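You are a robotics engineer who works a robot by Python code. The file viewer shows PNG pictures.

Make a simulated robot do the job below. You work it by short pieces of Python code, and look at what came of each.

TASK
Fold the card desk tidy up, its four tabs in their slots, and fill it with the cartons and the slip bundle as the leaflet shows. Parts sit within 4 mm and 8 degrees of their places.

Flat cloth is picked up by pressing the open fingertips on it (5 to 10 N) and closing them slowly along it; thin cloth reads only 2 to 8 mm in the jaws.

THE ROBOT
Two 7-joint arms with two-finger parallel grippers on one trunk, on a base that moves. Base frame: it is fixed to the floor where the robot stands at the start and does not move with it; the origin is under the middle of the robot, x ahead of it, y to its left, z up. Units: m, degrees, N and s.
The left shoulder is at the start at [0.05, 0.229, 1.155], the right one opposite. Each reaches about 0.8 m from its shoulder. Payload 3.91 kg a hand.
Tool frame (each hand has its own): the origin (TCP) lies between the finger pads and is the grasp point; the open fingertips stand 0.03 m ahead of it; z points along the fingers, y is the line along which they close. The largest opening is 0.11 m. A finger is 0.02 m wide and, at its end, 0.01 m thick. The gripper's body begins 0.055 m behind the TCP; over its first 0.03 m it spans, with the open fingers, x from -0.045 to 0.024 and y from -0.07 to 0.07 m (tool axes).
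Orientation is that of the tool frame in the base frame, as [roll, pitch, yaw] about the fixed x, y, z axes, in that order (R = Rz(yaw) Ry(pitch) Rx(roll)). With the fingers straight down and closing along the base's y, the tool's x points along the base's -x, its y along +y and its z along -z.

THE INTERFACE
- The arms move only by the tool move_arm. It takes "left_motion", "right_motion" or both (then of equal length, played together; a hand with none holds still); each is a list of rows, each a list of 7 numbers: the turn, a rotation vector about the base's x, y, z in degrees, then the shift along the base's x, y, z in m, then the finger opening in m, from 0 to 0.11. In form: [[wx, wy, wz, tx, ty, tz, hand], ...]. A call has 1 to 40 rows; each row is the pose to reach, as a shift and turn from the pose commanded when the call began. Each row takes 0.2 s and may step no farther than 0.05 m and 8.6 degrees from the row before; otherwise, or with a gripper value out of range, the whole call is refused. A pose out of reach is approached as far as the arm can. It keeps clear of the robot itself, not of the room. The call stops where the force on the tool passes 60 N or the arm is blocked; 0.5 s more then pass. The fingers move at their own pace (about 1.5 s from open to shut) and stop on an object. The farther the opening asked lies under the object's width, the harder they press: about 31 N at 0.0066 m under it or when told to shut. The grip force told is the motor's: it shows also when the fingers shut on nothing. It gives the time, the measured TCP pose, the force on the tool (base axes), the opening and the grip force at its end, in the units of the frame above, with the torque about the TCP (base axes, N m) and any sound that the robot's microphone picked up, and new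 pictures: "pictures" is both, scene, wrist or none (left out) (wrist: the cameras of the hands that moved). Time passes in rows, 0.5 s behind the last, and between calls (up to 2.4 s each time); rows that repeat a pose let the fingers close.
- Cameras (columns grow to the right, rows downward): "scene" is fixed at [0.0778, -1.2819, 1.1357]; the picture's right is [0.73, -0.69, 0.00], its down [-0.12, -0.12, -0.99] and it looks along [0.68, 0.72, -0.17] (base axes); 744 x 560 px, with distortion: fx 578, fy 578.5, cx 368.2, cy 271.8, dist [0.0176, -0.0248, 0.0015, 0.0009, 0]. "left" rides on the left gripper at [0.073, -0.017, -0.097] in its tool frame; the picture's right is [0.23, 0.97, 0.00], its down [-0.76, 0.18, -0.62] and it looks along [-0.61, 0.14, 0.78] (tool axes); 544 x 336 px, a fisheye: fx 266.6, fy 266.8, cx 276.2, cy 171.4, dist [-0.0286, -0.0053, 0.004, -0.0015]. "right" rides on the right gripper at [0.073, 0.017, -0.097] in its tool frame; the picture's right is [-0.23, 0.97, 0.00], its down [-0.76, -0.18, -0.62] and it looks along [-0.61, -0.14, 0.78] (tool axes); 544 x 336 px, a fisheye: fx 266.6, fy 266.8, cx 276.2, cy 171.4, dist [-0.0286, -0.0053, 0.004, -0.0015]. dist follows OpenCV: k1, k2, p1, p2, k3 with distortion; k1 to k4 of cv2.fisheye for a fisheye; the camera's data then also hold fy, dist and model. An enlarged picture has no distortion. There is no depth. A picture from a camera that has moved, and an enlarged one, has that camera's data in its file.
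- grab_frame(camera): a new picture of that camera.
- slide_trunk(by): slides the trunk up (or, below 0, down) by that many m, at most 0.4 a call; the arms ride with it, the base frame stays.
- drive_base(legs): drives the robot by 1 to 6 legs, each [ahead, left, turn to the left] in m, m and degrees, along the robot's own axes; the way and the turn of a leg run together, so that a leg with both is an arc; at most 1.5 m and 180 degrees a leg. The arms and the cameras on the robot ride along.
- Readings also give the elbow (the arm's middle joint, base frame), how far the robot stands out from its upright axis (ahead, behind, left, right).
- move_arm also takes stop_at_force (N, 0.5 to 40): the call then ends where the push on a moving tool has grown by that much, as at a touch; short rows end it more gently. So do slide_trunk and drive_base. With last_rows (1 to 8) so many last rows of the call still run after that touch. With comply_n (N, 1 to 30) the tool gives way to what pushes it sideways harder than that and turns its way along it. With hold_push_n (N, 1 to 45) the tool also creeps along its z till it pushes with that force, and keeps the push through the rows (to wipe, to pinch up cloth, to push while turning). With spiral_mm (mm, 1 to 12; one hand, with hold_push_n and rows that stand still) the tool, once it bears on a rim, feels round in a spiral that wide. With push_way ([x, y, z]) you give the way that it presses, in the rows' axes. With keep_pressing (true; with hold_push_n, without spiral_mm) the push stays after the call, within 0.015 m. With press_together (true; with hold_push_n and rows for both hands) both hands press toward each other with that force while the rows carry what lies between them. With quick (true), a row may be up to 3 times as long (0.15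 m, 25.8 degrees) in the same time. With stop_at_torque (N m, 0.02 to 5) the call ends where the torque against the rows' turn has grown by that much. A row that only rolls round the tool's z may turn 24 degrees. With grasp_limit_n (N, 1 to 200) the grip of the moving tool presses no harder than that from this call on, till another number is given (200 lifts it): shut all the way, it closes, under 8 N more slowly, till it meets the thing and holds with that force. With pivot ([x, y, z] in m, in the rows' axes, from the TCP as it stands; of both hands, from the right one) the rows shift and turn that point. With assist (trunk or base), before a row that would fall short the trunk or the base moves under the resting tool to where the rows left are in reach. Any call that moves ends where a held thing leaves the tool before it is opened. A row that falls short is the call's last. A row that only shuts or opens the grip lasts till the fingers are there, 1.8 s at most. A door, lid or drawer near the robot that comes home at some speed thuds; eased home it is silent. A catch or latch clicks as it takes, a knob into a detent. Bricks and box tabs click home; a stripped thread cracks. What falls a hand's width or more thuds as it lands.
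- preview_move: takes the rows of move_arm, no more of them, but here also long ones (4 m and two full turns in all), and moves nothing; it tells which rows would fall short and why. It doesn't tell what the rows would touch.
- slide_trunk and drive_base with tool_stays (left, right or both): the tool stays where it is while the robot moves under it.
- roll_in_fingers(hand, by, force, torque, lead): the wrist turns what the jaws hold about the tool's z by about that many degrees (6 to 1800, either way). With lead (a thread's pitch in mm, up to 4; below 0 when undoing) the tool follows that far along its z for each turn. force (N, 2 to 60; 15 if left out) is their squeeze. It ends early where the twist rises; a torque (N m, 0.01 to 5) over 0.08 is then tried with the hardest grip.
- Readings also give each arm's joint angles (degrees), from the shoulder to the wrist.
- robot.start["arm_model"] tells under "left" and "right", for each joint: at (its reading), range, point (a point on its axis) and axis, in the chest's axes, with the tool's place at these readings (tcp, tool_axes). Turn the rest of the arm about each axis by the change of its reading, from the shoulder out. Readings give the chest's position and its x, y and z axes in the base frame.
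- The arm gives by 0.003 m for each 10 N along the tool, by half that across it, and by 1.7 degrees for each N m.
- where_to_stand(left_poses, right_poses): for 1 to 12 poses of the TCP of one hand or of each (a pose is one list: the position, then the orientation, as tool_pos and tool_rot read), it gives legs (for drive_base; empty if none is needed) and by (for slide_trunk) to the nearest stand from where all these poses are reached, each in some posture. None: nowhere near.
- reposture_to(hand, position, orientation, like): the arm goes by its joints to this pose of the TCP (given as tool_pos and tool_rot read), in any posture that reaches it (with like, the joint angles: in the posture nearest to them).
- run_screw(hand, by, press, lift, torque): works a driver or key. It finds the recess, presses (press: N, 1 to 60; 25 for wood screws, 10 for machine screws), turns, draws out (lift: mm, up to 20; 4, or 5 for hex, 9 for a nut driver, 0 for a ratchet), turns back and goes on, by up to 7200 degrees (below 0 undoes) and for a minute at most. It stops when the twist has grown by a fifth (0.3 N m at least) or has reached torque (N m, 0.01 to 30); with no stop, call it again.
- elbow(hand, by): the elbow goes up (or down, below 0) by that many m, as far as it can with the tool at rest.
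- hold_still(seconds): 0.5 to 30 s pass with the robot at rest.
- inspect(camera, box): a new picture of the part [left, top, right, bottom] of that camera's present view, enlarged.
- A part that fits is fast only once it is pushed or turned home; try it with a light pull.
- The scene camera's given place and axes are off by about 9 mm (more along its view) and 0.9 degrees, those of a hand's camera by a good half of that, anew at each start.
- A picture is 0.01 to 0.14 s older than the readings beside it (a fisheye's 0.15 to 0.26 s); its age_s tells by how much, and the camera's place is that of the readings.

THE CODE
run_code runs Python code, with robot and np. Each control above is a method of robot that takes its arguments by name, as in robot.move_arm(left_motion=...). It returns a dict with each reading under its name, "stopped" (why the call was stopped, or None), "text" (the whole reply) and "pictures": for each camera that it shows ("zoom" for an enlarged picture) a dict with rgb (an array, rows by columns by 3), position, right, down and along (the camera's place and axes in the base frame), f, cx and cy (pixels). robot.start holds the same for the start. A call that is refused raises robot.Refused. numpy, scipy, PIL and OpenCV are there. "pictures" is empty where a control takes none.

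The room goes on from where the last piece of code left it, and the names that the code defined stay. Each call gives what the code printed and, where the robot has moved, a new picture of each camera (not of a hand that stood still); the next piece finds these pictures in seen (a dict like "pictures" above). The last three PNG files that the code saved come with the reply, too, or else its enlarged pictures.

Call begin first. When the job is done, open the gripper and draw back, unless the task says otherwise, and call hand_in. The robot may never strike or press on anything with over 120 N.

Request:
begin()

```text
The code runs in /workdir/runs/start0.
time: 0.0
left_tool_pos: [0.4977, 0.0152, 1.0782]
left_tool_rot: [179.9, 0.0, -180.0]
left_ft_force: [0.2, 0.5, 0.5]
left_moment: [0.02, 0.0, -0.01]
left_gripper_width: 0.1101
left_grasp_force: 0.1
left_joint angles: [104.3, 11.7, -90.2, 74.7, -77.2, 96.3, -116.3]
left_elbow: [0.347, 0.2701, 1.2312]
right_tool_pos: [0.3554, -0.4267, 1.1329]
right_tool_rot: [180.0, 0.0, 180.0]
right_ft_force: [-0.5, 0.8, 0.2]
right_moment: [-0.02, 0.0, -0.02]
right_gripper_width: 0.1099
right_grasp_force: 0.0
right_joint angles: [-3.4, 109.4, 20.4, 105.6, -66.5, 100.0, -158.2]
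right_elbow: [0.0741, -0.5193, 1.2613]
trunk travel left (down, up): [-0.375, 0.128]
robot x, y, heading: [-0.0018, 0.0013, 0.2]
stands out: [0.543, 0.295, 0.332, 0.587]
chest position: [-0.0008, -0.0005, 1.1549]
chest axes: [[1.0, 0.0, 0.0], [0.0, 1.0, 0.0], [0.0, 0.0, 1.0]]
at 0 s; pictures: scene, right, left
```

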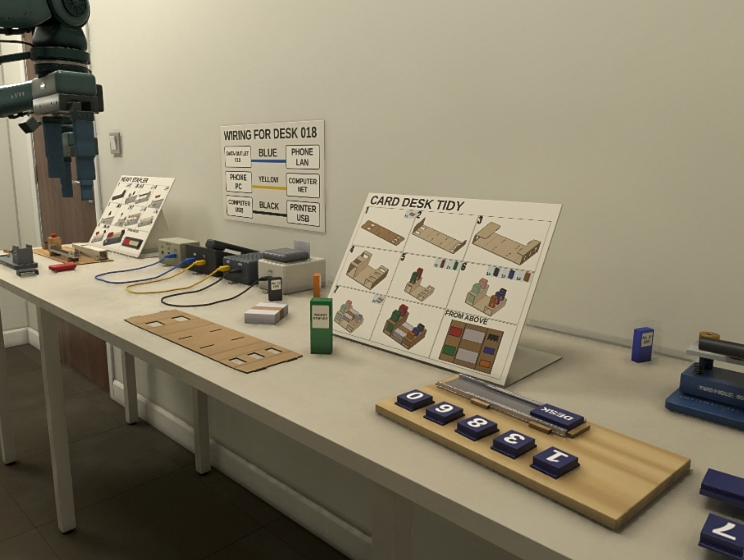

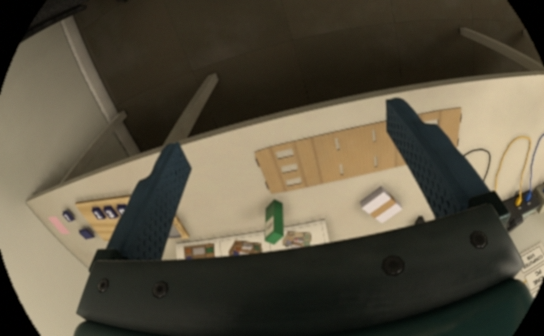

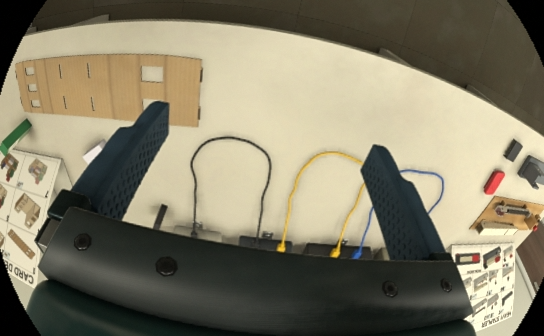

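```python
from PIL import Image
import cv2, os
print(robot.start.keys())
print({k:(v if k!='rgb' else v.shape) for k,v in robot.start['pictures']['scene'].items()})
r=robot.inspect(camera='scene', box=[320,180,580,400])
z=r['pictures']['zoom']; print(z['rgb'].shape)
Image.fromarray(z['rgb']).save('a.png')
r=robot.inspect(camera='scene', box=[110,250,350,390])
z=r['pictures']['zoom']; print(z['rgb'].shape)
Image.fromarray(z['rgb']).save('b.png')
print(robot.start['arm_model'])
```

```text
dict_keys(['stopped', 'text', 'time', 'left_tool_pos', 'left_tool_rot', 'left_ft_force', 'left_moment', 'left_gripper_width', 'left_grasp_force', 'left_joint angles', 'left_elbow', 'right_tool_pos', 'right_tool_rot', 'right_ft_force', 'right_moment', 'right_gripper_width', 'right_grasp_force', 'right_joint angles', 'right_elbow', 'trunk travel left (down, up)', 'robot x, y, heading', 'stands out', 'chest position', 'chest axes', 'pictures', 'arm_model'])
{'position': array([ 0.0778, -1.2819,  1.1357]), 'right': array([ 0.7265, -0.6871,  0.    ]), 'down': array([-0.1176, -0.1244, -0.9852]), 'along': array([ 0.677 ,  0.7158, -0.1712]), 'f': 578.0, 'cx': 368.2, 'cy': 271.8, 'fy': 578.5, 'dist': array([ 0.0176, -0.0248,  0.0015,  0.0009,  0.    ]), 'model': 'radial', 'age_s': 0.096, 'rgb': (560, 744, 3)}
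(564, 744, 3)
(564, 744, 3)
{'left': {'at': [104.3, 11.69, -90.18, 74.65, -77.17, 96.27, -116.34], 'range': [[-66.0, 170.0], [-23.0, 147.0], [-147.0, 147.0], [2.0, 144.0], [-164.0, 164.0], [-115.0, 115.0], [-172.0, 172.0]], 'point': [[0.05, 0.1646, 0.0], [0.05, 0.229, 0.0], [0.1382, 0.2478, 0.0225], [0.3481, 0.2722, 0.0759], [0.4077, 0.1958, 0.0908], [0.4977, 0.0141, 0.1131], [0.4977, 0.0141, 0.0581]], 'axis': [[0.0, -1.0, 0.0], [-0.247, 0.0, 0.969], [-0.9489, -0.2026, -0.2419], [0.2464, 0.0031, -0.9692], [-0.4413, 0.8907, -0.1093], [0.8961, 0.4439, 0.0002], [-0.0002, -0.0001, 1.0]], 'slides': [False, False, False, False, False, False, False], 'tcp': [0.4978, 0.0141, -0.0769], 'tool_axes': [[-1.0, -0.0002, -0.0002], [-0.0002, 1.0, 0.0001], [0.0002, 0.0001, -1.0]]}, 'right': {'at': [-3.4, 109.37, 20.41, 105.63, -66.53, 99.99, -158.17], 'range': [[-66.0, 170.0], [-23.0, 147.0], [-147.0, 147.0], [2.0, 144.0], [-164.0, 164.0], [-115.0, 115.0], [-172.0, 172.0]], 'point': [[0.05, -0.1646, 0.0], [0.05, -0.229, 0.0], [0.0518, -0.3167, 0.0308], [0.0752, -0.5191, 0.1081], [0.1685, -0.5016, 0.1326], [0.3551, -0.427, 0.168], [0.3551, -0.4271, 0.113]], 'axis': [[0.0, -1.0, 0.0], [-0.9982, 0.0, 0.0593], [0.0197, -0.9434, 0.331], [-0.2956, 0.3108, 0.9033], [0.9145, 0.3655, 0.1735], [-0.3711, 0.9286, -0.0001], [0.0001, -0.0001, -1.0]], 'slides': [False, False, False, False, False, False, False], 'tcp': [0.3551, -0.4271, -0.022], 'tool_axes': [[-1.0, 0.0008, -0.0001], [0.0008, 1.0, -0.0001], [0.0001, -0.0001, -1.0]]}}
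at 0 s; pictures: a.png, b.png
```

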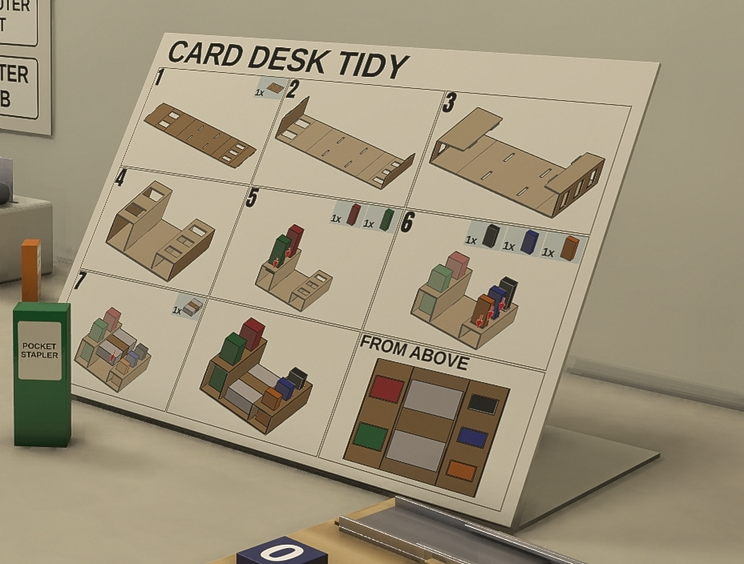

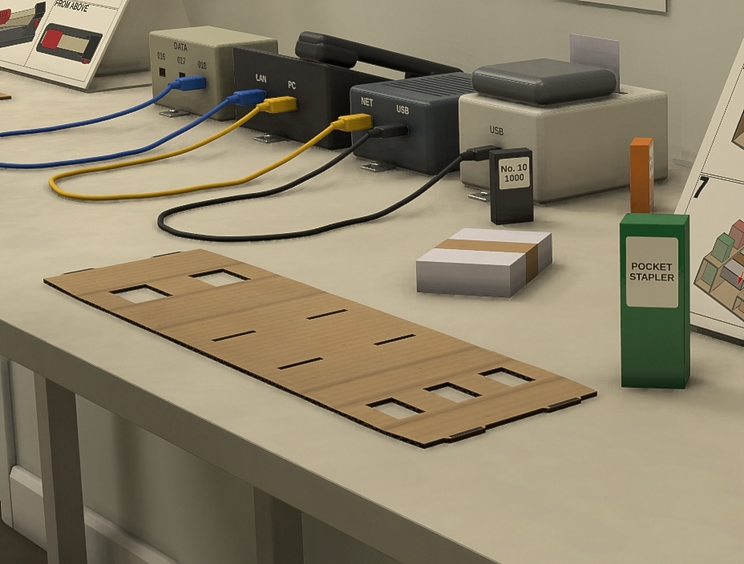

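```python
def zoom(cam, box, name=None):
    r=robot.inspect(camera=cam, box=list(map(int,box)))
    z=r['pictures']['zoom']
    if name: Image.fromarray(z['rgb']).save(name)
    return z
zoom('scene',[350,200,470,290],'a.png')
zoom('scene',[450,205,570,295],'b.png')
zoom('scene',[325,235,445,335],'c.png');
```

```text
at 0 s; pictures: a.png, b.png, c.png
```

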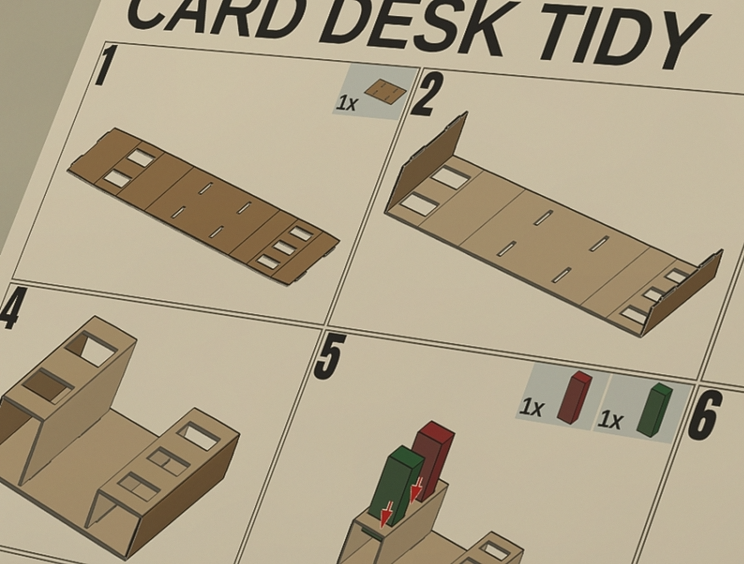

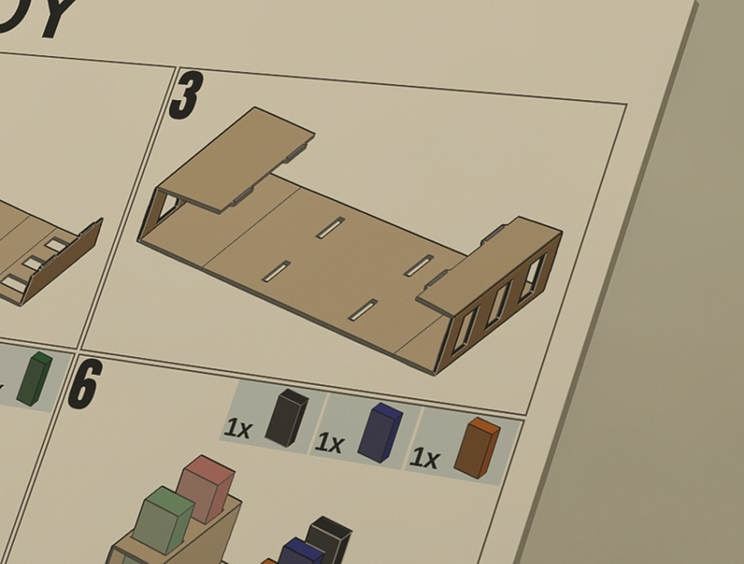

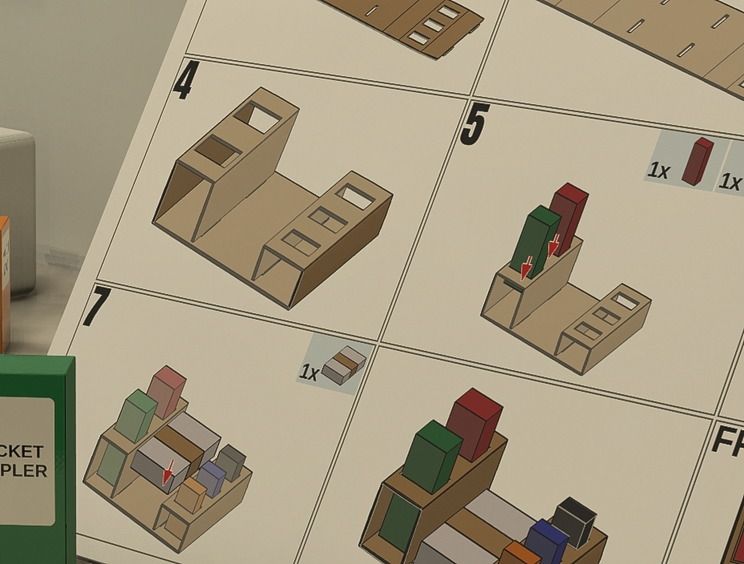

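```python
zoom('scene',[370,290,520,385],'a.png')
zoom('scene',[560,280,744,420],'b.png')
zoom('scene',[0,170,240,330],'c.png');
```

```text
at 0 s; pictures: a.png, b.png, c.png
```

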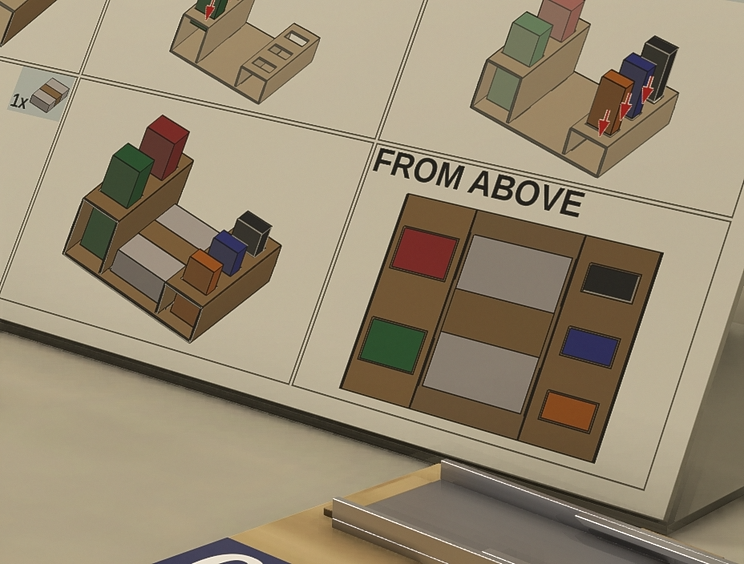

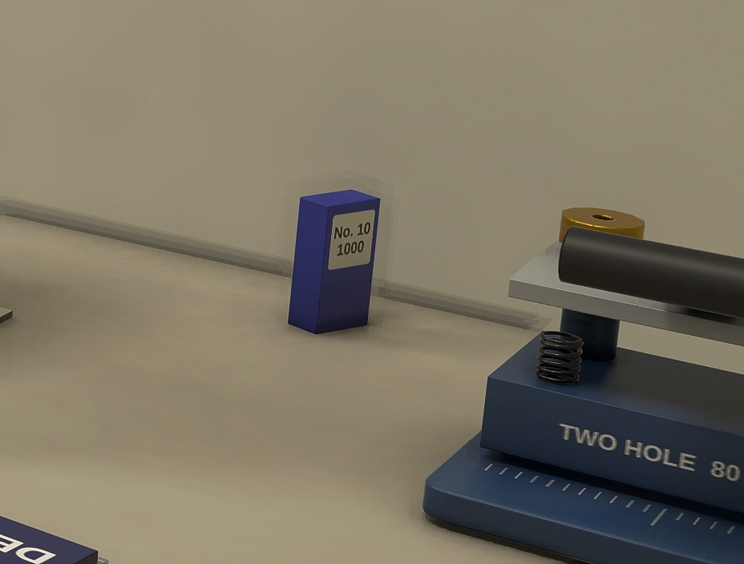

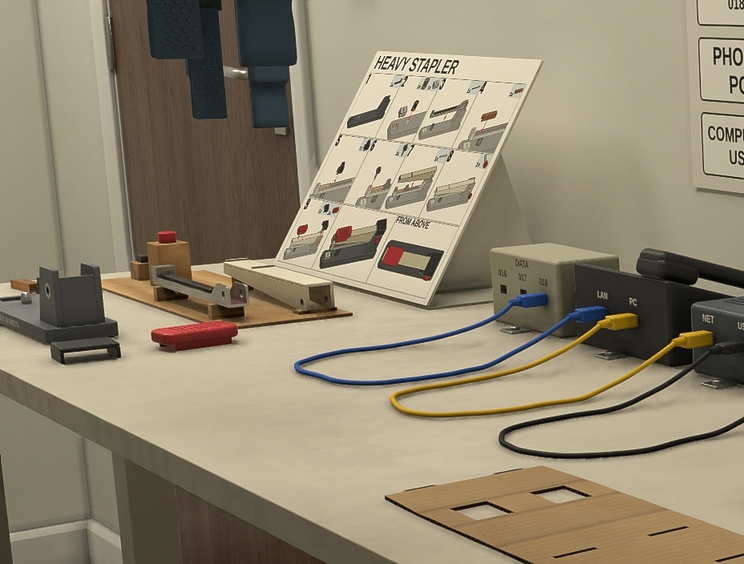

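```python
from scipy.spatial.transform import Rotation as Rot
def ray(p,u,v):
    pts=np.array([[[u,v]]],float)
    K=np.array([[p['f'],0,p['cx']],[0,p.get('fy',p['f']),p['cy']],[0,0,1]])
    m=p.get('model',None)
    if m=='fisheye':
        x,y=cv2.fisheye.undistortPoints(pts,K,np.array(p['dist'],float))[0,0]
    elif m is not None and p.get('dist') is not None:
        x,y=cv2.undistortPoints(pts,K,np.array(p['dist'],float))[0,0]
    else:
        x,y=(u-K[0,2])/K[0,0],(v-K[1,2])/K[1,1]
    d=x*np.array(p['right'])+y*np.array(p['down'])+np.array(p['along'])
    return np.array(p['position'],float),d/np.linalg.norm(d)
def proj(p,P):
    P=np.atleast_2d(np.array(P,float))-np.array(p['position'])
    X=P@np.array(p['right']);Y=P@np.array(p['down']);Z=P@np.array(p['along'])
    m=p.get('model',None); fx=p['f'];fy=p.get('fy',fx)
    if m=='fisheye':
        r=np.hypot(X,Y)+1e-12; th=np.arctan2(r,Z); k=p['dist']
        td=th*(1+k[0]*th**2+k[1]*th**4+k[2]*th**6+k[3]*th**8)
        x=td*X/r;y=td*Y/r
    else:
        x=X/Z;y=Y/Z
        if m is not None and p.get('dist') is not None:
            k1,k2,p1,p2,k3=p['dist']; r2=x*x+y*y; g=1+k1*r2+k2*r2**2+k3*r2**3
            x,y=x*g+2*p1*x*y+p2*(r2+2*x*x), y*g+p1*(r2+2*y*y)+2*p2*x*y
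    return np.stack([fx*x+p['cx'],fy*y+p['cy']],-1)
def onz(p,u,v,z):
    o,d=ray(p,u,v); return o+d*(z-o[2])/d[2]
def tri(obs):
    A=np.zeros((3,3));b=np.zeros(3)
    rs=[ray(*o) for o in obs]
    for o,d in rs:
        M=np.eye(3)-np.outer(d,d);A+=M;b+=M@o
    P=np.linalg.solve(A,b)
    return P,[round(float(np.linalg.norm(np.cross(P-o,d))),4) for o,d in rs]
np.set_printoptions(precision=4,suppress=True,linewidth=160)
S0=robot.start['pictures']
print({k:(v if k!='rgb' else v.shape) for k,v in S0['right'].items()})
zr=zoom('right',[240,90,480,250],'a.png'); print({k:(v if k!='rgb' else v.shape) for k,v in zr.items()})
zl=zoom('left',[0,30,230,180],'b.png')
zs=zoom('scene',[115,280,315,390],'c.png')
```

```text
{'position': array([ 0.2804, -0.4105,  1.2304]), 'right': array([ 0.2276,  0.9738, -0.001 ]), 'down': array([ 0.7624, -0.1776,  0.6223]), 'along': array([ 0.6057, -0.1424, -0.7828]), 'f': 266.6, 'cx': 276.2, 'cy': 171.4, 'fy': 266.8, 'dist': array([-0.0286, -0.0053,  0.004 , -0.0015]), 'model': 'fisheye', 'age_s': 0.173, 'rgb': (336, 544, 3)}
{'position': array([ 0.2804, -0.4105,  1.2304]), 'right': array([ 0.2276,  0.9738, -0.001 ]), 'down': array([ 0.7624, -0.1776,  0.6223]), 'along': array([ 0.6057, -0.1424, -0.7828]), 'f': 460.6, 'cx': 65.1, 'cy': 275.4, 'age_s': 0.173, 'rgb': (544, 544, 3)}
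at 0 s; pictures: a.png, b.png, c.png
```

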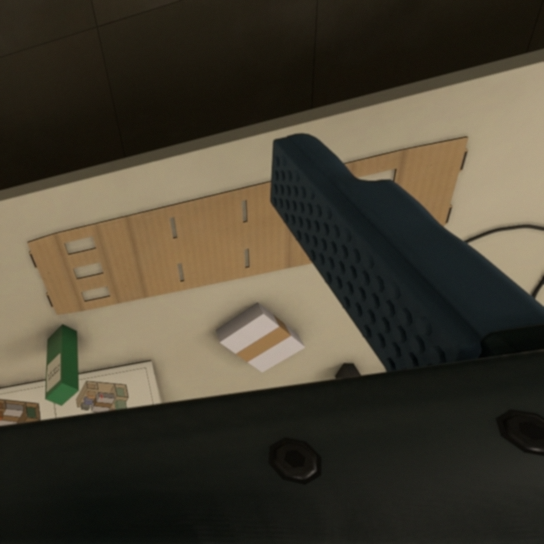

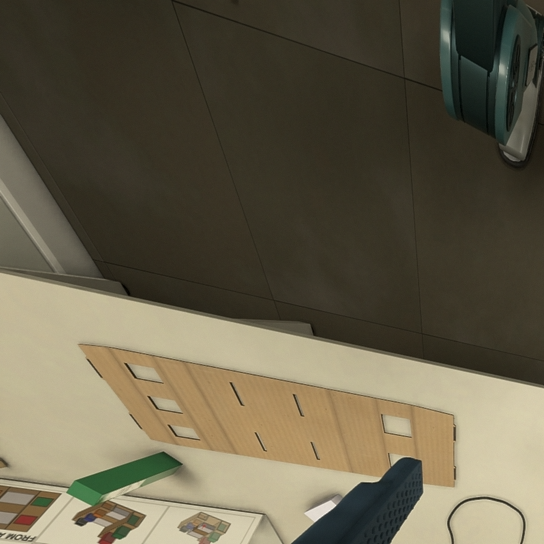

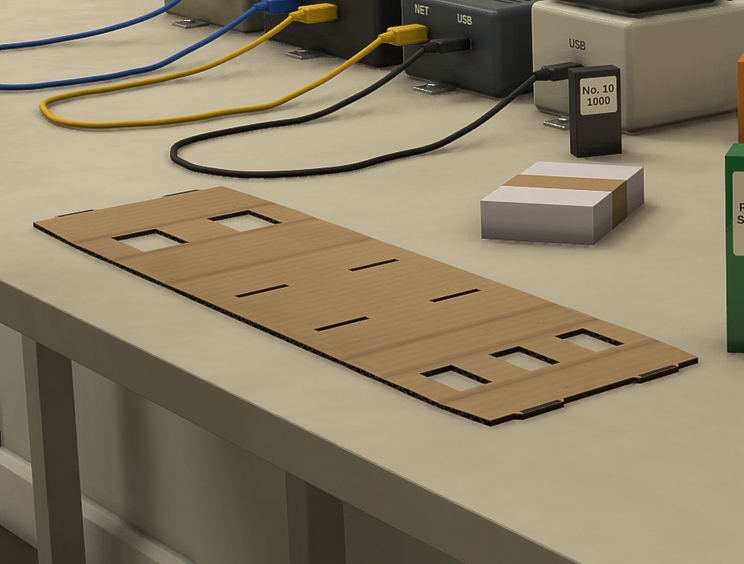

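```python
print(tri([(zr,28,241),(zl,79,344),(zs,492,421)]))
print(tri([(zr,55,313),(zl,152,439),(zs,697,359)]))
print(tri([(zr,467,137),(zl,454,414),(zs,34,223)]))
print(tri([(zl,454,486),(zs,220,186)]))
```

```text
(array([ 0.5472, -0.5097,  0.818 ]), [0.005, 0.0057, 0.0038])
(array([ 0.6585, -0.5057,  0.818 ]), [0.0066, 0.0059, 0.0041])
(array([ 0.5213, -0.0832,  0.8276]), [0.0092, 0.0073, 0.0091])
(array([ 0.6287, -0.073 ,  0.8344]), [0.0022, 0.0022])
at 0 s; pictures: none, as the robot has not moved
```

```python
last=dict(robot.start)
def upd(r):
    global last
    for k,v in r.items():
        if k!='pictures': last[k]=v
    return r
def pose(h):
    return np.array(last[h+'_tool_pos'],float), Rot.from_euler('xyz',last[h+'_tool_rot'],degrees=True)
def mkR(z,y):
    z=np.array(z,float);z/=np.linalg.norm(z);y=np.array(y,float);y=y-z*(y@z);y/=np.linalg.norm(y)
    return Rot.from_matrix(np.stack([np.cross(y,z),y,z],1))
RD=mkR([0,0,-1],[0,1,0])
def Rx(a): return Rot.from_euler('x',a,degrees=True)
def Ry(a): return Rot.from_euler('y',a,degrees=True)
def Rz(a): return Rot.from_euler('z',a,degrees=True)
W={'left':0.11,'right':0.11}
def show(r=None,hs=('left','right')):
    r=r or last
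    s='t=%.1f stopped=%s'%(r['time'],r.get('stopped'))
    for h in hs:
        s+='\n %s p=%s rot=%s F=%s M=%s w=%.4f g=%.1f q=%s'%(h,np.array(r[h+'_tool_pos']),np.array(r[h+'_tool_rot']),np.array(r[h+'_ft_force']),np.array(r[h+'_moment']),r[h+'_gripper_width'],r[h+'_grasp_force'],np.round(r[h+'_joint angles']).astype(int))
    extra=[l for l in r.get('text','').split('\n') if not any(l.startswith(k) for k in ('time','left_','right_','trunk travel','robot x','stands out','chest'))]
    if extra: s+='\n '+' | '.join(extra)
    print(s)
def path_rows(h,wps,step=0.04,astep=7.0,start=None):
    # wps: list of (pos,Rot,width); returns rows relative to the present pose
    p0,R0=start or pose(h)
    rows=[];pp,Rp,wp=p0,R0,W[h]
    for p,R,w in wps:
        p=pp if p is None else np.array(p,float); R=Rp if R is None else R; w=wp if w is None else w
        dv=(R*Rp.inv()).as_rotvec()
        n=int(max(1,np.ceil(np.linalg.norm(p-pp)/step),np.ceil(np.degrees(np.linalg.norm(dv))/astep)))
        for i in range(1,n+1):
            t=i/n; Ri=Rot.from_rotvec(dv*t)*Rp
            rows.append(list(np.degrees((Ri*R0.inv()).as_rotvec()))+list(pp+(p-pp)*t-p0)+[float(w)])
        pp,Rp,wp=p,R,w
    return [[float(x) for x in r] for r in rows]
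def go(h,wps,step=0.04,astep=7.0,verbose=True,hold=0,**kw):
    if isinstance(wps,tuple): wps=[wps]
    rows=path_rows(h,wps,step,astep)
    rows+= [rows[-1]]*hold
    assert len(rows)<=40,len(rows)
    r=upd(robot.move_arm(**{h+'_motion':rows},**kw)); W[h]=rows[-1][6]
    if verbose: show(r,(h,))
    return r
def prev(h,wps,step=0.04,astep=7.0):
    if isinstance(wps,tuple): wps=[wps]
    rows=path_rows(h,wps,step,astep)
    r=robot.preview_move(**{h+'_motion':rows}); print(r['text']); return r
r=upd(robot.drive_base(legs=[[0,-0.29,0]])); print(r['text'])
```

```text
time: 3.0
left_tool_pos: [0.4976, -0.2786, 1.0779]
left_tool_rot: [179.8, 0.0, -180.0]
left_ft_force: [0.2, 0.3, 0.2]
left_moment: [0.02, 0.0, -0.03]
left_gripper_width: 0.1101
left_grasp_force: 0.2
left_joint angles: [104.3, 11.7, -90.2, 74.6, -77.2, 96.3, -116.3]
left_elbow: [0.3472, -0.0177, 1.2314]
right_tool_pos: [0.355, -0.7209, 1.1329]
right_tool_rot: [179.9, 0.0, 180.0]
right_ft_force: [0.0, 0.4, 0.2]
right_moment: [-0.01, 0.02, -0.01]
right_gripper_width: 0.1099
right_grasp_force: 0.0
right_joint angles: [-3.4, 109.3, 20.4, 105.6, -66.5, 100.0, -158.2]
right_elbow: [0.0748, -0.8115, 1.2606]
trunk travel left (down, up): [-0.375, 0.128]
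robot x, y, heading: [-0.0033, -0.2951, 0.3]
stands out: [0.543, 0.295, 0.331, 0.588]
chest position: [0.0001, -0.2924, 1.1541]
chest axes: [[1.0, -0.0001, 0.0], [0.0001, 1.0, 0.0007], [0.0, -0.0007, 1.0]]
at 3 s; pictures: scene, right, left
```

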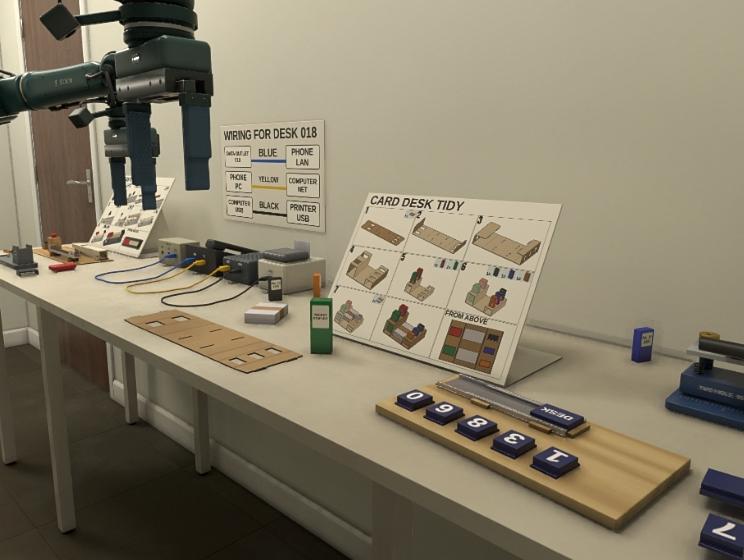

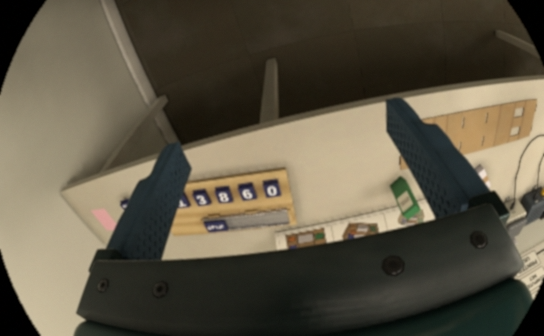

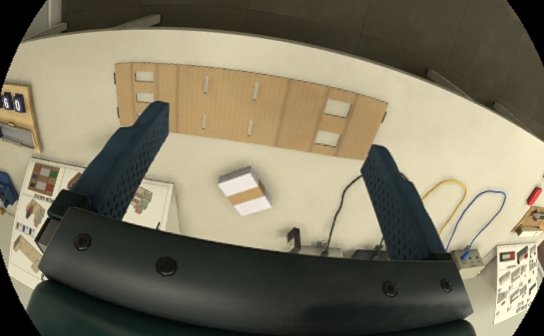

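```python
def ortho(p,z,xr,yr,res=0.0005,name=None,grid=0.02):
    # top view: image up = +x, image left = +y
    xs=np.arange(xr[1],xr[0],-res); ys=np.arange(yr[1],yr[0],-res)
    X,Y=np.meshgrid(xs,ys,indexing='ij')
    uv=proj(p,np.stack([X.ravel(),Y.ravel(),np.full(X.size,z)],1)).reshape(X.shape+(2,)).astype(np.float32)
    im=cv2.remap(p['rgb'],uv[...,0],uv[...,1],cv2.INTER_CUBIC)
    if name:
        o=im.copy()
        if grid:
            for x in np.arange(np.ceil(xr[0]/grid)*grid,xr[1],grid):
                i=int(round((xr[1]-x)/res)); cv2.line(o,(0,i),(8,i),(255,0,0),1); cv2.putText(o,'%.2f'%x,(10,i+4),0,0.35,(255,0,0),1)
            for y in np.arange(np.ceil(yr[0]/grid)*grid,yr[1],grid):
                j=int(round((yr[1]-y)/res)); cv2.line(o,(j,0),(j,8),(255,0,0),1); cv2.putText(o,'%.2f'%y,(j-16,20),0,0.33,(255,0,0),1)
        Image.fromarray(o).save(name)
    return im
L1=seen['left']
go('left',([0.68,-0.18,1.16],Ry(-35)*RD,0.11))
```

```text
t=4.8 stopped=None
 left p=[ 0.6817 -0.1784  1.1622] rot=[-179.8   34.7  180. ] F=[-0.4 -0.2 -0.5] M=[-0.01  0.03  0.03] w=0.1101 g=0.1 q=[ 108   15  -92   55  -99   75 -139]
 left joints allow a turn about the tool's z of: [30.0, -310.0]
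at 5 s; pictures: scene, left
```

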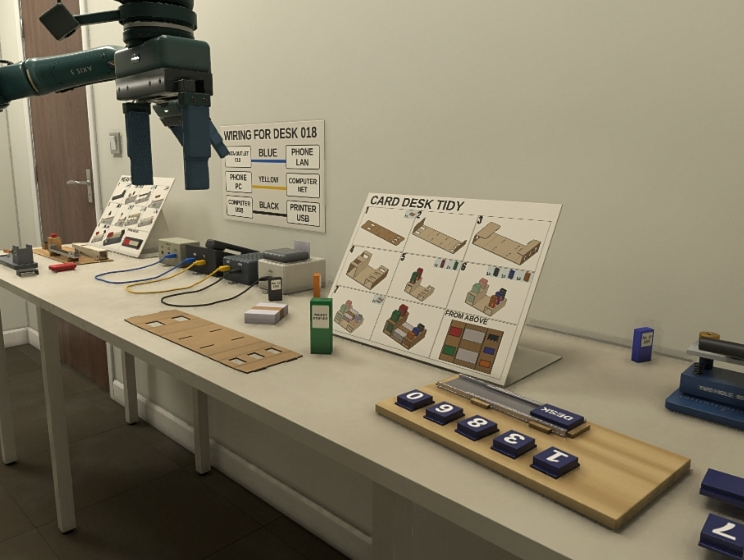

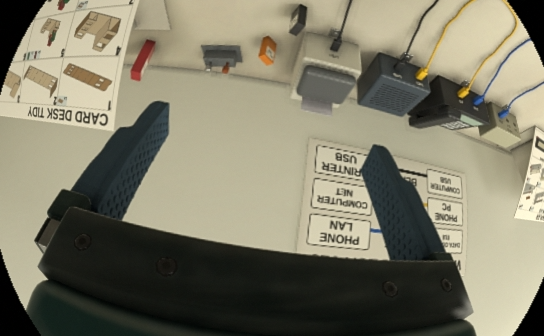

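```python
L2=seen['left']
z2=zoom('left',[100,0,340,130],'a.png')
go('left',([0.68,-0.25,1.10],Ry(-10)*RD,0.11))
L3=robot.grab_frame(camera='left')['pictures']['left']
z3=zoom('left',[100,20,400,220],'b.png')
```

```text
t=5.9 stopped=None
 left p=[ 0.679  -0.2262  1.1192] rot=[-179.7   18.  -179.8] F=[-0.1  0.2 -0.5] M=[ 0.    0.01 -0.05] w=0.1101 g=0.0 q=[ 104  -11  -92    9  -89   86 -159]
 left hand out of reach, approached as far as the arm can: row 3 (row 3: the arm is stretched; short by 0.006 m and 2.0 degrees) | left joints allow a turn about the tool's z of: [10.0, -330.0]
at 6 s; pictures: scene, left, a.png, b.png
```

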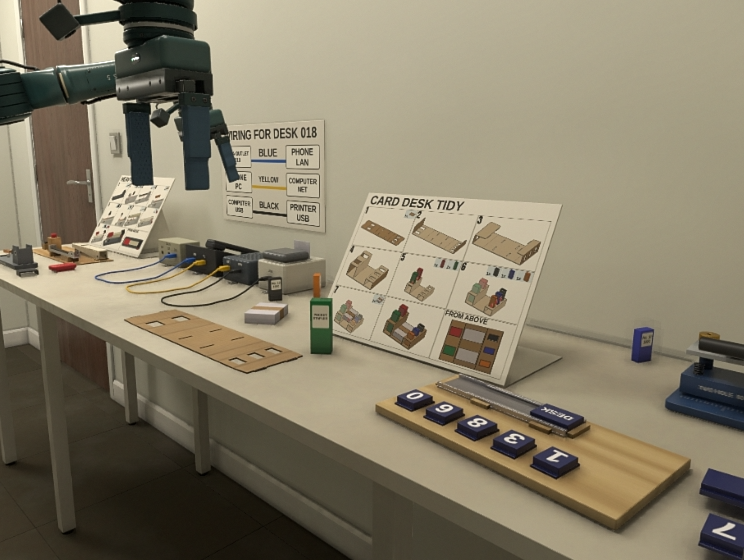

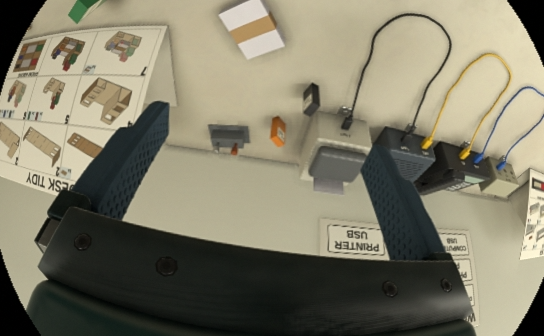

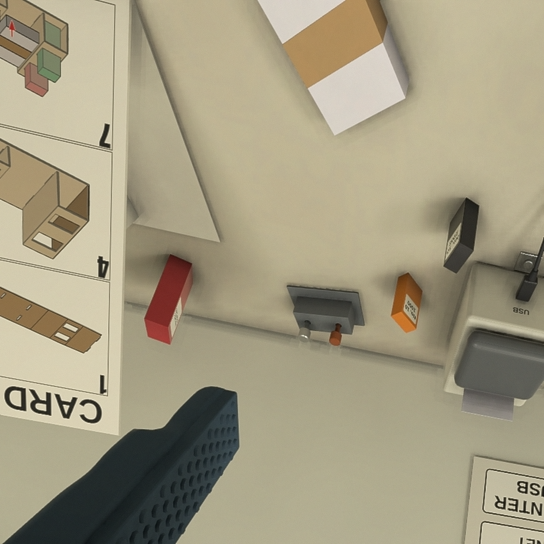

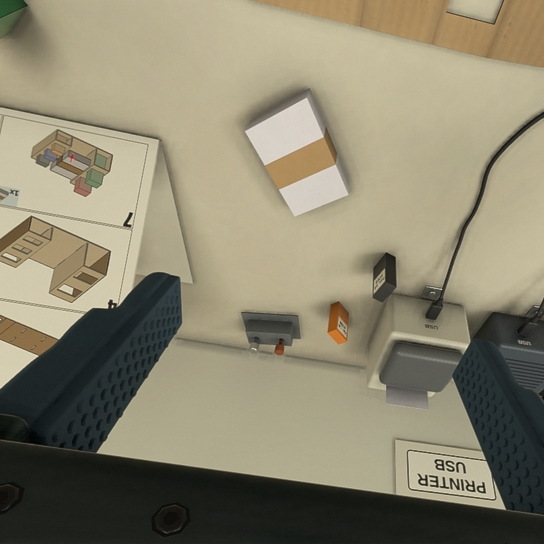

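```python
ZT=0.815
for n,(u,v) in dict(red_base=(181,258),orange_base=(409,275),black_base=(471,202),wall1=(130,303),wall2=(440,365),thing=(325,290),leafback=(220,241)).items():
    print(n,onz(z2,u,v,ZT))
print('blue',onz(S0['scene'],641,360,ZT),'green',onz(S0['scene'],321,352,ZT),'black',onz(S0['scene'],275,300,ZT))
ortho(L1,0.818,(0.42,0.80),(-0.58,0.0),0.0006,'a.png');
zoom('left',[190,100,300,180],'b.png');
```

```text
red_base [ 0.9998 -0.4518  0.815 ]
orange_base [ 0.9408 -0.191   0.815 ]
black_base [ 0.844  -0.1489  0.815 ]
wall1 [ 1.1047 -0.553   0.815 ]
wall2 [ 1.0827 -0.1222  0.815 ]
thing [ 0.9937 -0.2856  0.815 ]
leafback [ 0.9609 -0.3984  0.815 ]
blue [ 1.0791 -0.9074  0.815 ] green [ 0.7047 -0.4952  0.815 ] black [ 0.8887 -0.0813  0.815 ]
at 6 s; pictures: a.png, b.png
```

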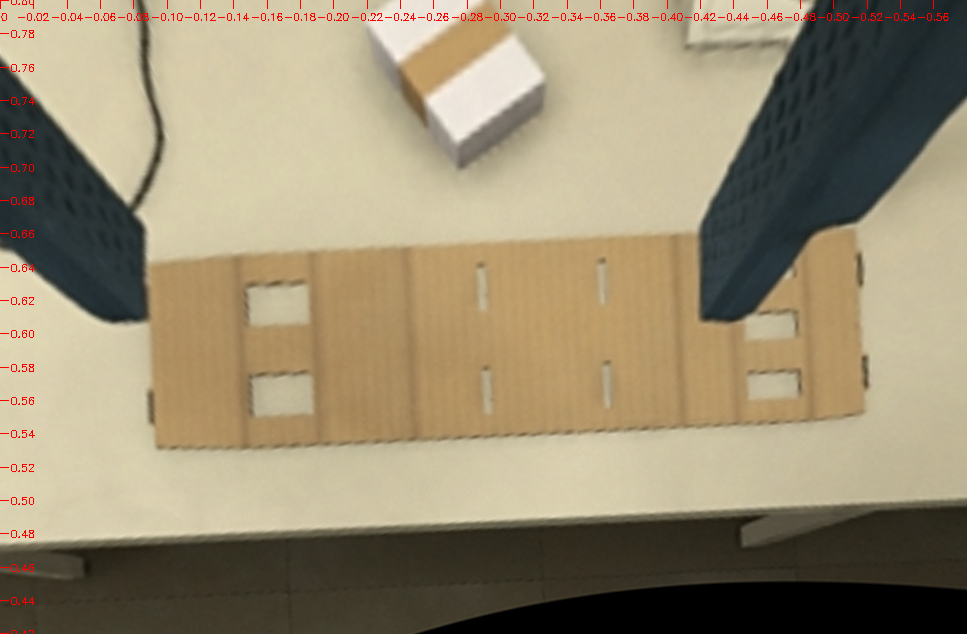

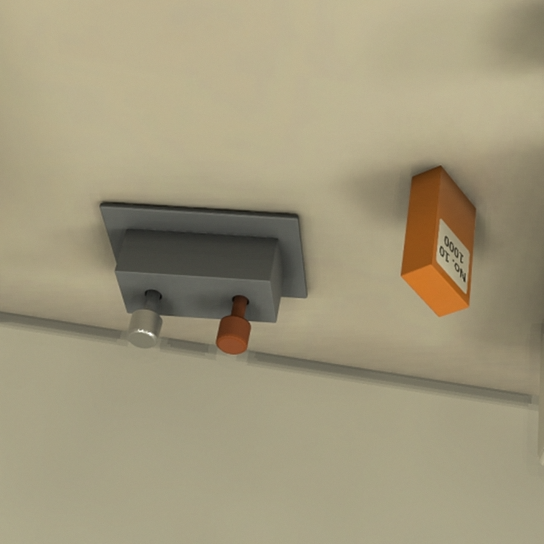

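```python
import time
go('left',[([0.55,-0.18,1.05],RD,0.11),([0.56,-0.17,0.90],RD,0.11)])
def zoomP(cam,pts,name=None,pad=6):
    p=robot.grab_frame(camera=cam)['pictures'][cam]
    uv=proj(p,pts); h,w=p['rgb'].shape[:2]
    b=[max(0,uv[:,0].min()-pad),max(0,uv[:,1].min()-pad),min(w,uv[:,0].max()+pad),min(h,uv[:,1].max()+pad)]
    return zoom(cam,b,name)
za=zoomP('left',[[0.53,-0.08,0.818],[0.65,-0.08,0.818],[0.53,-0.26,0.818],[0.65,-0.26,0.818]],'a.png')
zoom('scene',[118,300,208,350],'b.png');
zoom('scene',[220,335,310,385],'c.png');
```

```text
t=8.4 stopped=None
 left p=[ 0.5574 -0.1706  0.8986] rot=[180.    0.1 180. ] F=[-0.2 -0.6  0.3] M=[-0.02 -0.01  0.02] w=0.1101 g=0.1 q=[  87   22  -97   70  -90   81 -132]
 left joints allow a turn about the tool's z of: [40.0, -300.0]
at 8 s; pictures: scene, left, a.png, b.png, c.png
```

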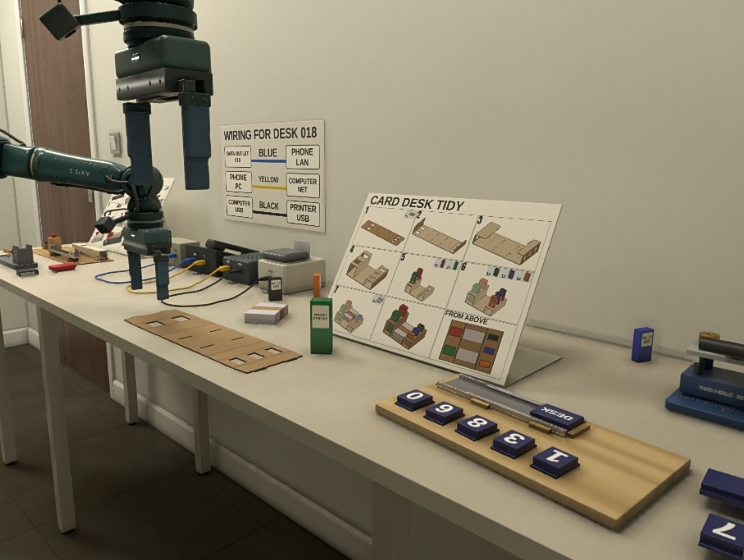

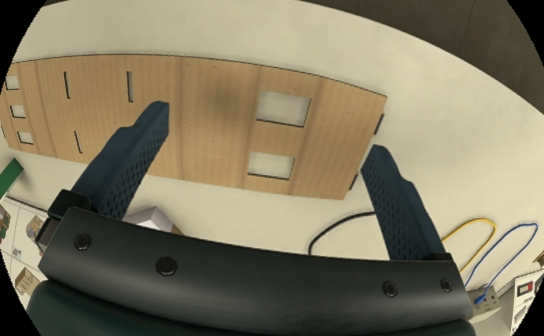

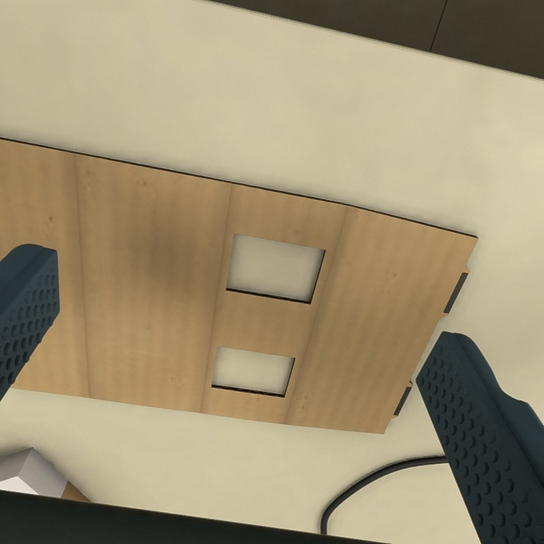

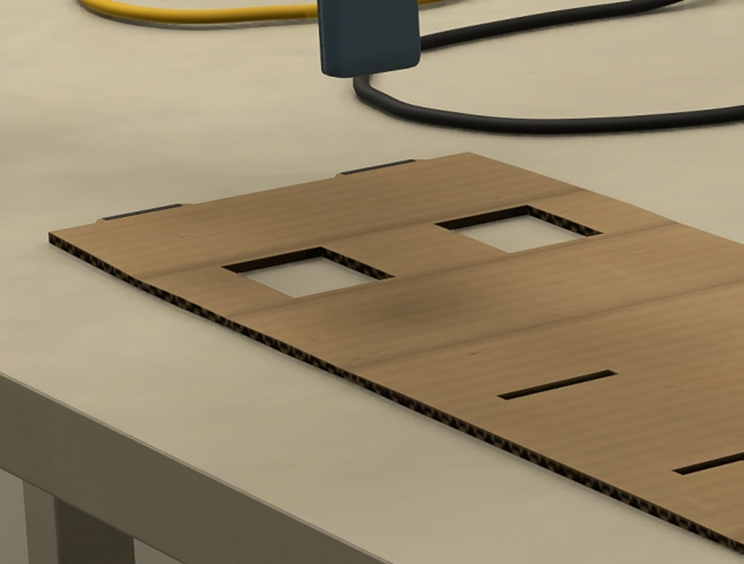

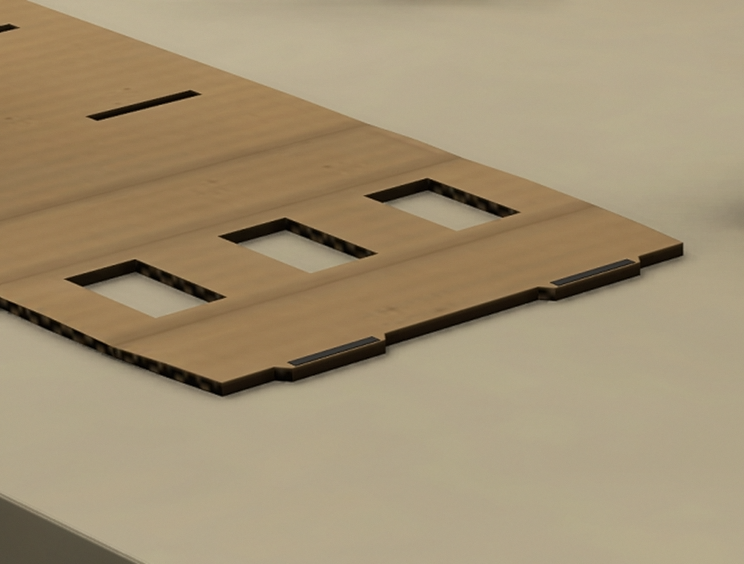

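```python
REG=[[[0.535,-0.135,0.818],[0.65,-0.135,0.818],[0.535,-0.20,0.818],[0.65,-0.20,0.818]],
     [[0.535,-0.275,0.818],[0.66,-0.275,0.818],[0.535,-0.375,0.818],[0.66,-0.375,0.818]],
     [[0.54,-0.435,0.818],[0.67,-0.435,0.818],[0.54,-0.495,0.818],[0.67,-0.495,0.818]]]
VIEWS=[]
def collect(h,regs=REG):
    p=robot.grab_frame(camera=h)['pictures'][h]
    n=0
    for k,reg in enumerate(regs):
        uv=proj(p,reg); c=uv.mean(0)
        if not(60<c[0]<490 and 15<c[1]<215): continue
        b=[max(0,uv[:,0].min()-4),max(0,uv[:,1].min()-4),min(544,uv[:,0].max()+4),min(336,uv[:,1].max()+4)]
        z=zoom(h,b); VIEWS.append(dict(h=h,z=z,tcp=pose(h),reg=k,t=last['time'])); n+=1
    return n
def sheet(ims,name,cols=4,s=300):
    rows=int(np.ceil(len(ims)/cols)); o=np.zeros((rows*s,cols*s,3),np.uint8)
    for i,im in enumerate(ims): o[i//cols*s:(i//cols+1)*s,i%cols*s:(i%cols+1)*s]=cv2.resize(im,(s,s),interpolation=cv2.INTER_AREA)
    Image.fromarray(o).save(name)
print(collect('left'))
for p,R in [([0.55,-0.31,0.90],RD),([0.53,-0.26,0.98],Rz(25)*RD),([0.56,-0.24,0.90],Rz(-25)*RD),([0.55,-0.20,0.91],Rz(55)*RD),([0.50,-0.28,0.90],Ry(-15)*RD),([0.52,-0.2,0.93],Rx(-25)*RD),([0.53,-0.18,0.95],Ry(12)*RD)]:
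    r=go('left',(p,R,0.11),hold=2); print(collect('left'))
sheet([v['z']['rgb'] for v in VIEWS],'a.png',cols=5,s=240)
```

```text
2
t=9.7 stopped=None
 left p=[ 0.552  -0.3115  0.9003] rot=[180.    0.1 180. ] F=[ 0.2  0.1 -0.4] M=[-0.01 -0.01  0.02] w=0.1101 g=0.0 q=[  86    0  -96   53  -90   83 -126]
 left joints allow a turn about the tool's z of: [40.0, -300.0]
3
t=11.2 stopped=None
 left p=[ 0.5293 -0.2598  0.9784] rot=[-179.9   -0.3 -155. ] F=[-1.1  0.3  0.8] M=[-0.01 -0.03 -0.01] w=0.1101 g=0.1 q=[ 93  13 -93  71 -86  89 -97]
 left joints allow a turn about the tool's z of: [70.0, -270.0]
3
t=13.3 stopped=None
 left p=[ 0.5592 -0.2392  0.9019] rot=[179.7  -0.1 154.5] F=[-0.1  1.3 -0.3] M=[-0.04  0.01  0.  ] w=0.1101 g=0.1 q=[  86   11  -96   62  -91   83 -154]
 left joints allow a turn about the tool's z of: [10.0, -320.0]
3
t=16.2 stopped=None
 left p=[ 0.5523 -0.1998  0.9087] rot=[ 179.9    0.2 -124.7] F=[ 0.  -0.2  0. ] M=[-0.01 -0.02  0.  ] w=0.1101 g=0.1 q=[ 86  19 -95  70 -91  83 -73]
 left joints allow a turn about the tool's z of: [90.0, -240.0]
1
t=18.5 stopped=None
 left p=[ 0.4998 -0.281   0.9017] rot=[179.9  15.3 179.9] F=[ 0.1 -0.6  0.4] M=[-0.01 -0.01 -0.01] w=0.1101 g=0.0 q=[  89   15 -101   90 -106   75 -102]
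 left joints allow a turn about the tool's z of: [70.0, -310.0]
3
t=20.1 stopped=None
 left p=[ 0.5195 -0.1999  0.9282] rot=[-154.7   -0.3  180. ] F=[-0.1  0.1  1. ] M=[-0.02  0.    0.02] w=0.1101 g=0.0 q=[  81   35  -88   85  -80   68 -134]
 left joints allow a turn about the tool's z of: [40.0, -330.0]
3
t=21.6 stopped=None
 left p=[ 0.5304 -0.1797  0.9499] rot=[180.  -11.8 180. ] F=[-0.3  0.  -0.2] M=[ 0.01 -0.01  0.  ] w=0.1101 g=0.1 q=[  90   20  -95   66  -79   94 -134]
 left joints allow a turn about the tool's z of: [30.0, -310.0]
2
at 22 s; pictures: scene, left, a.png
```

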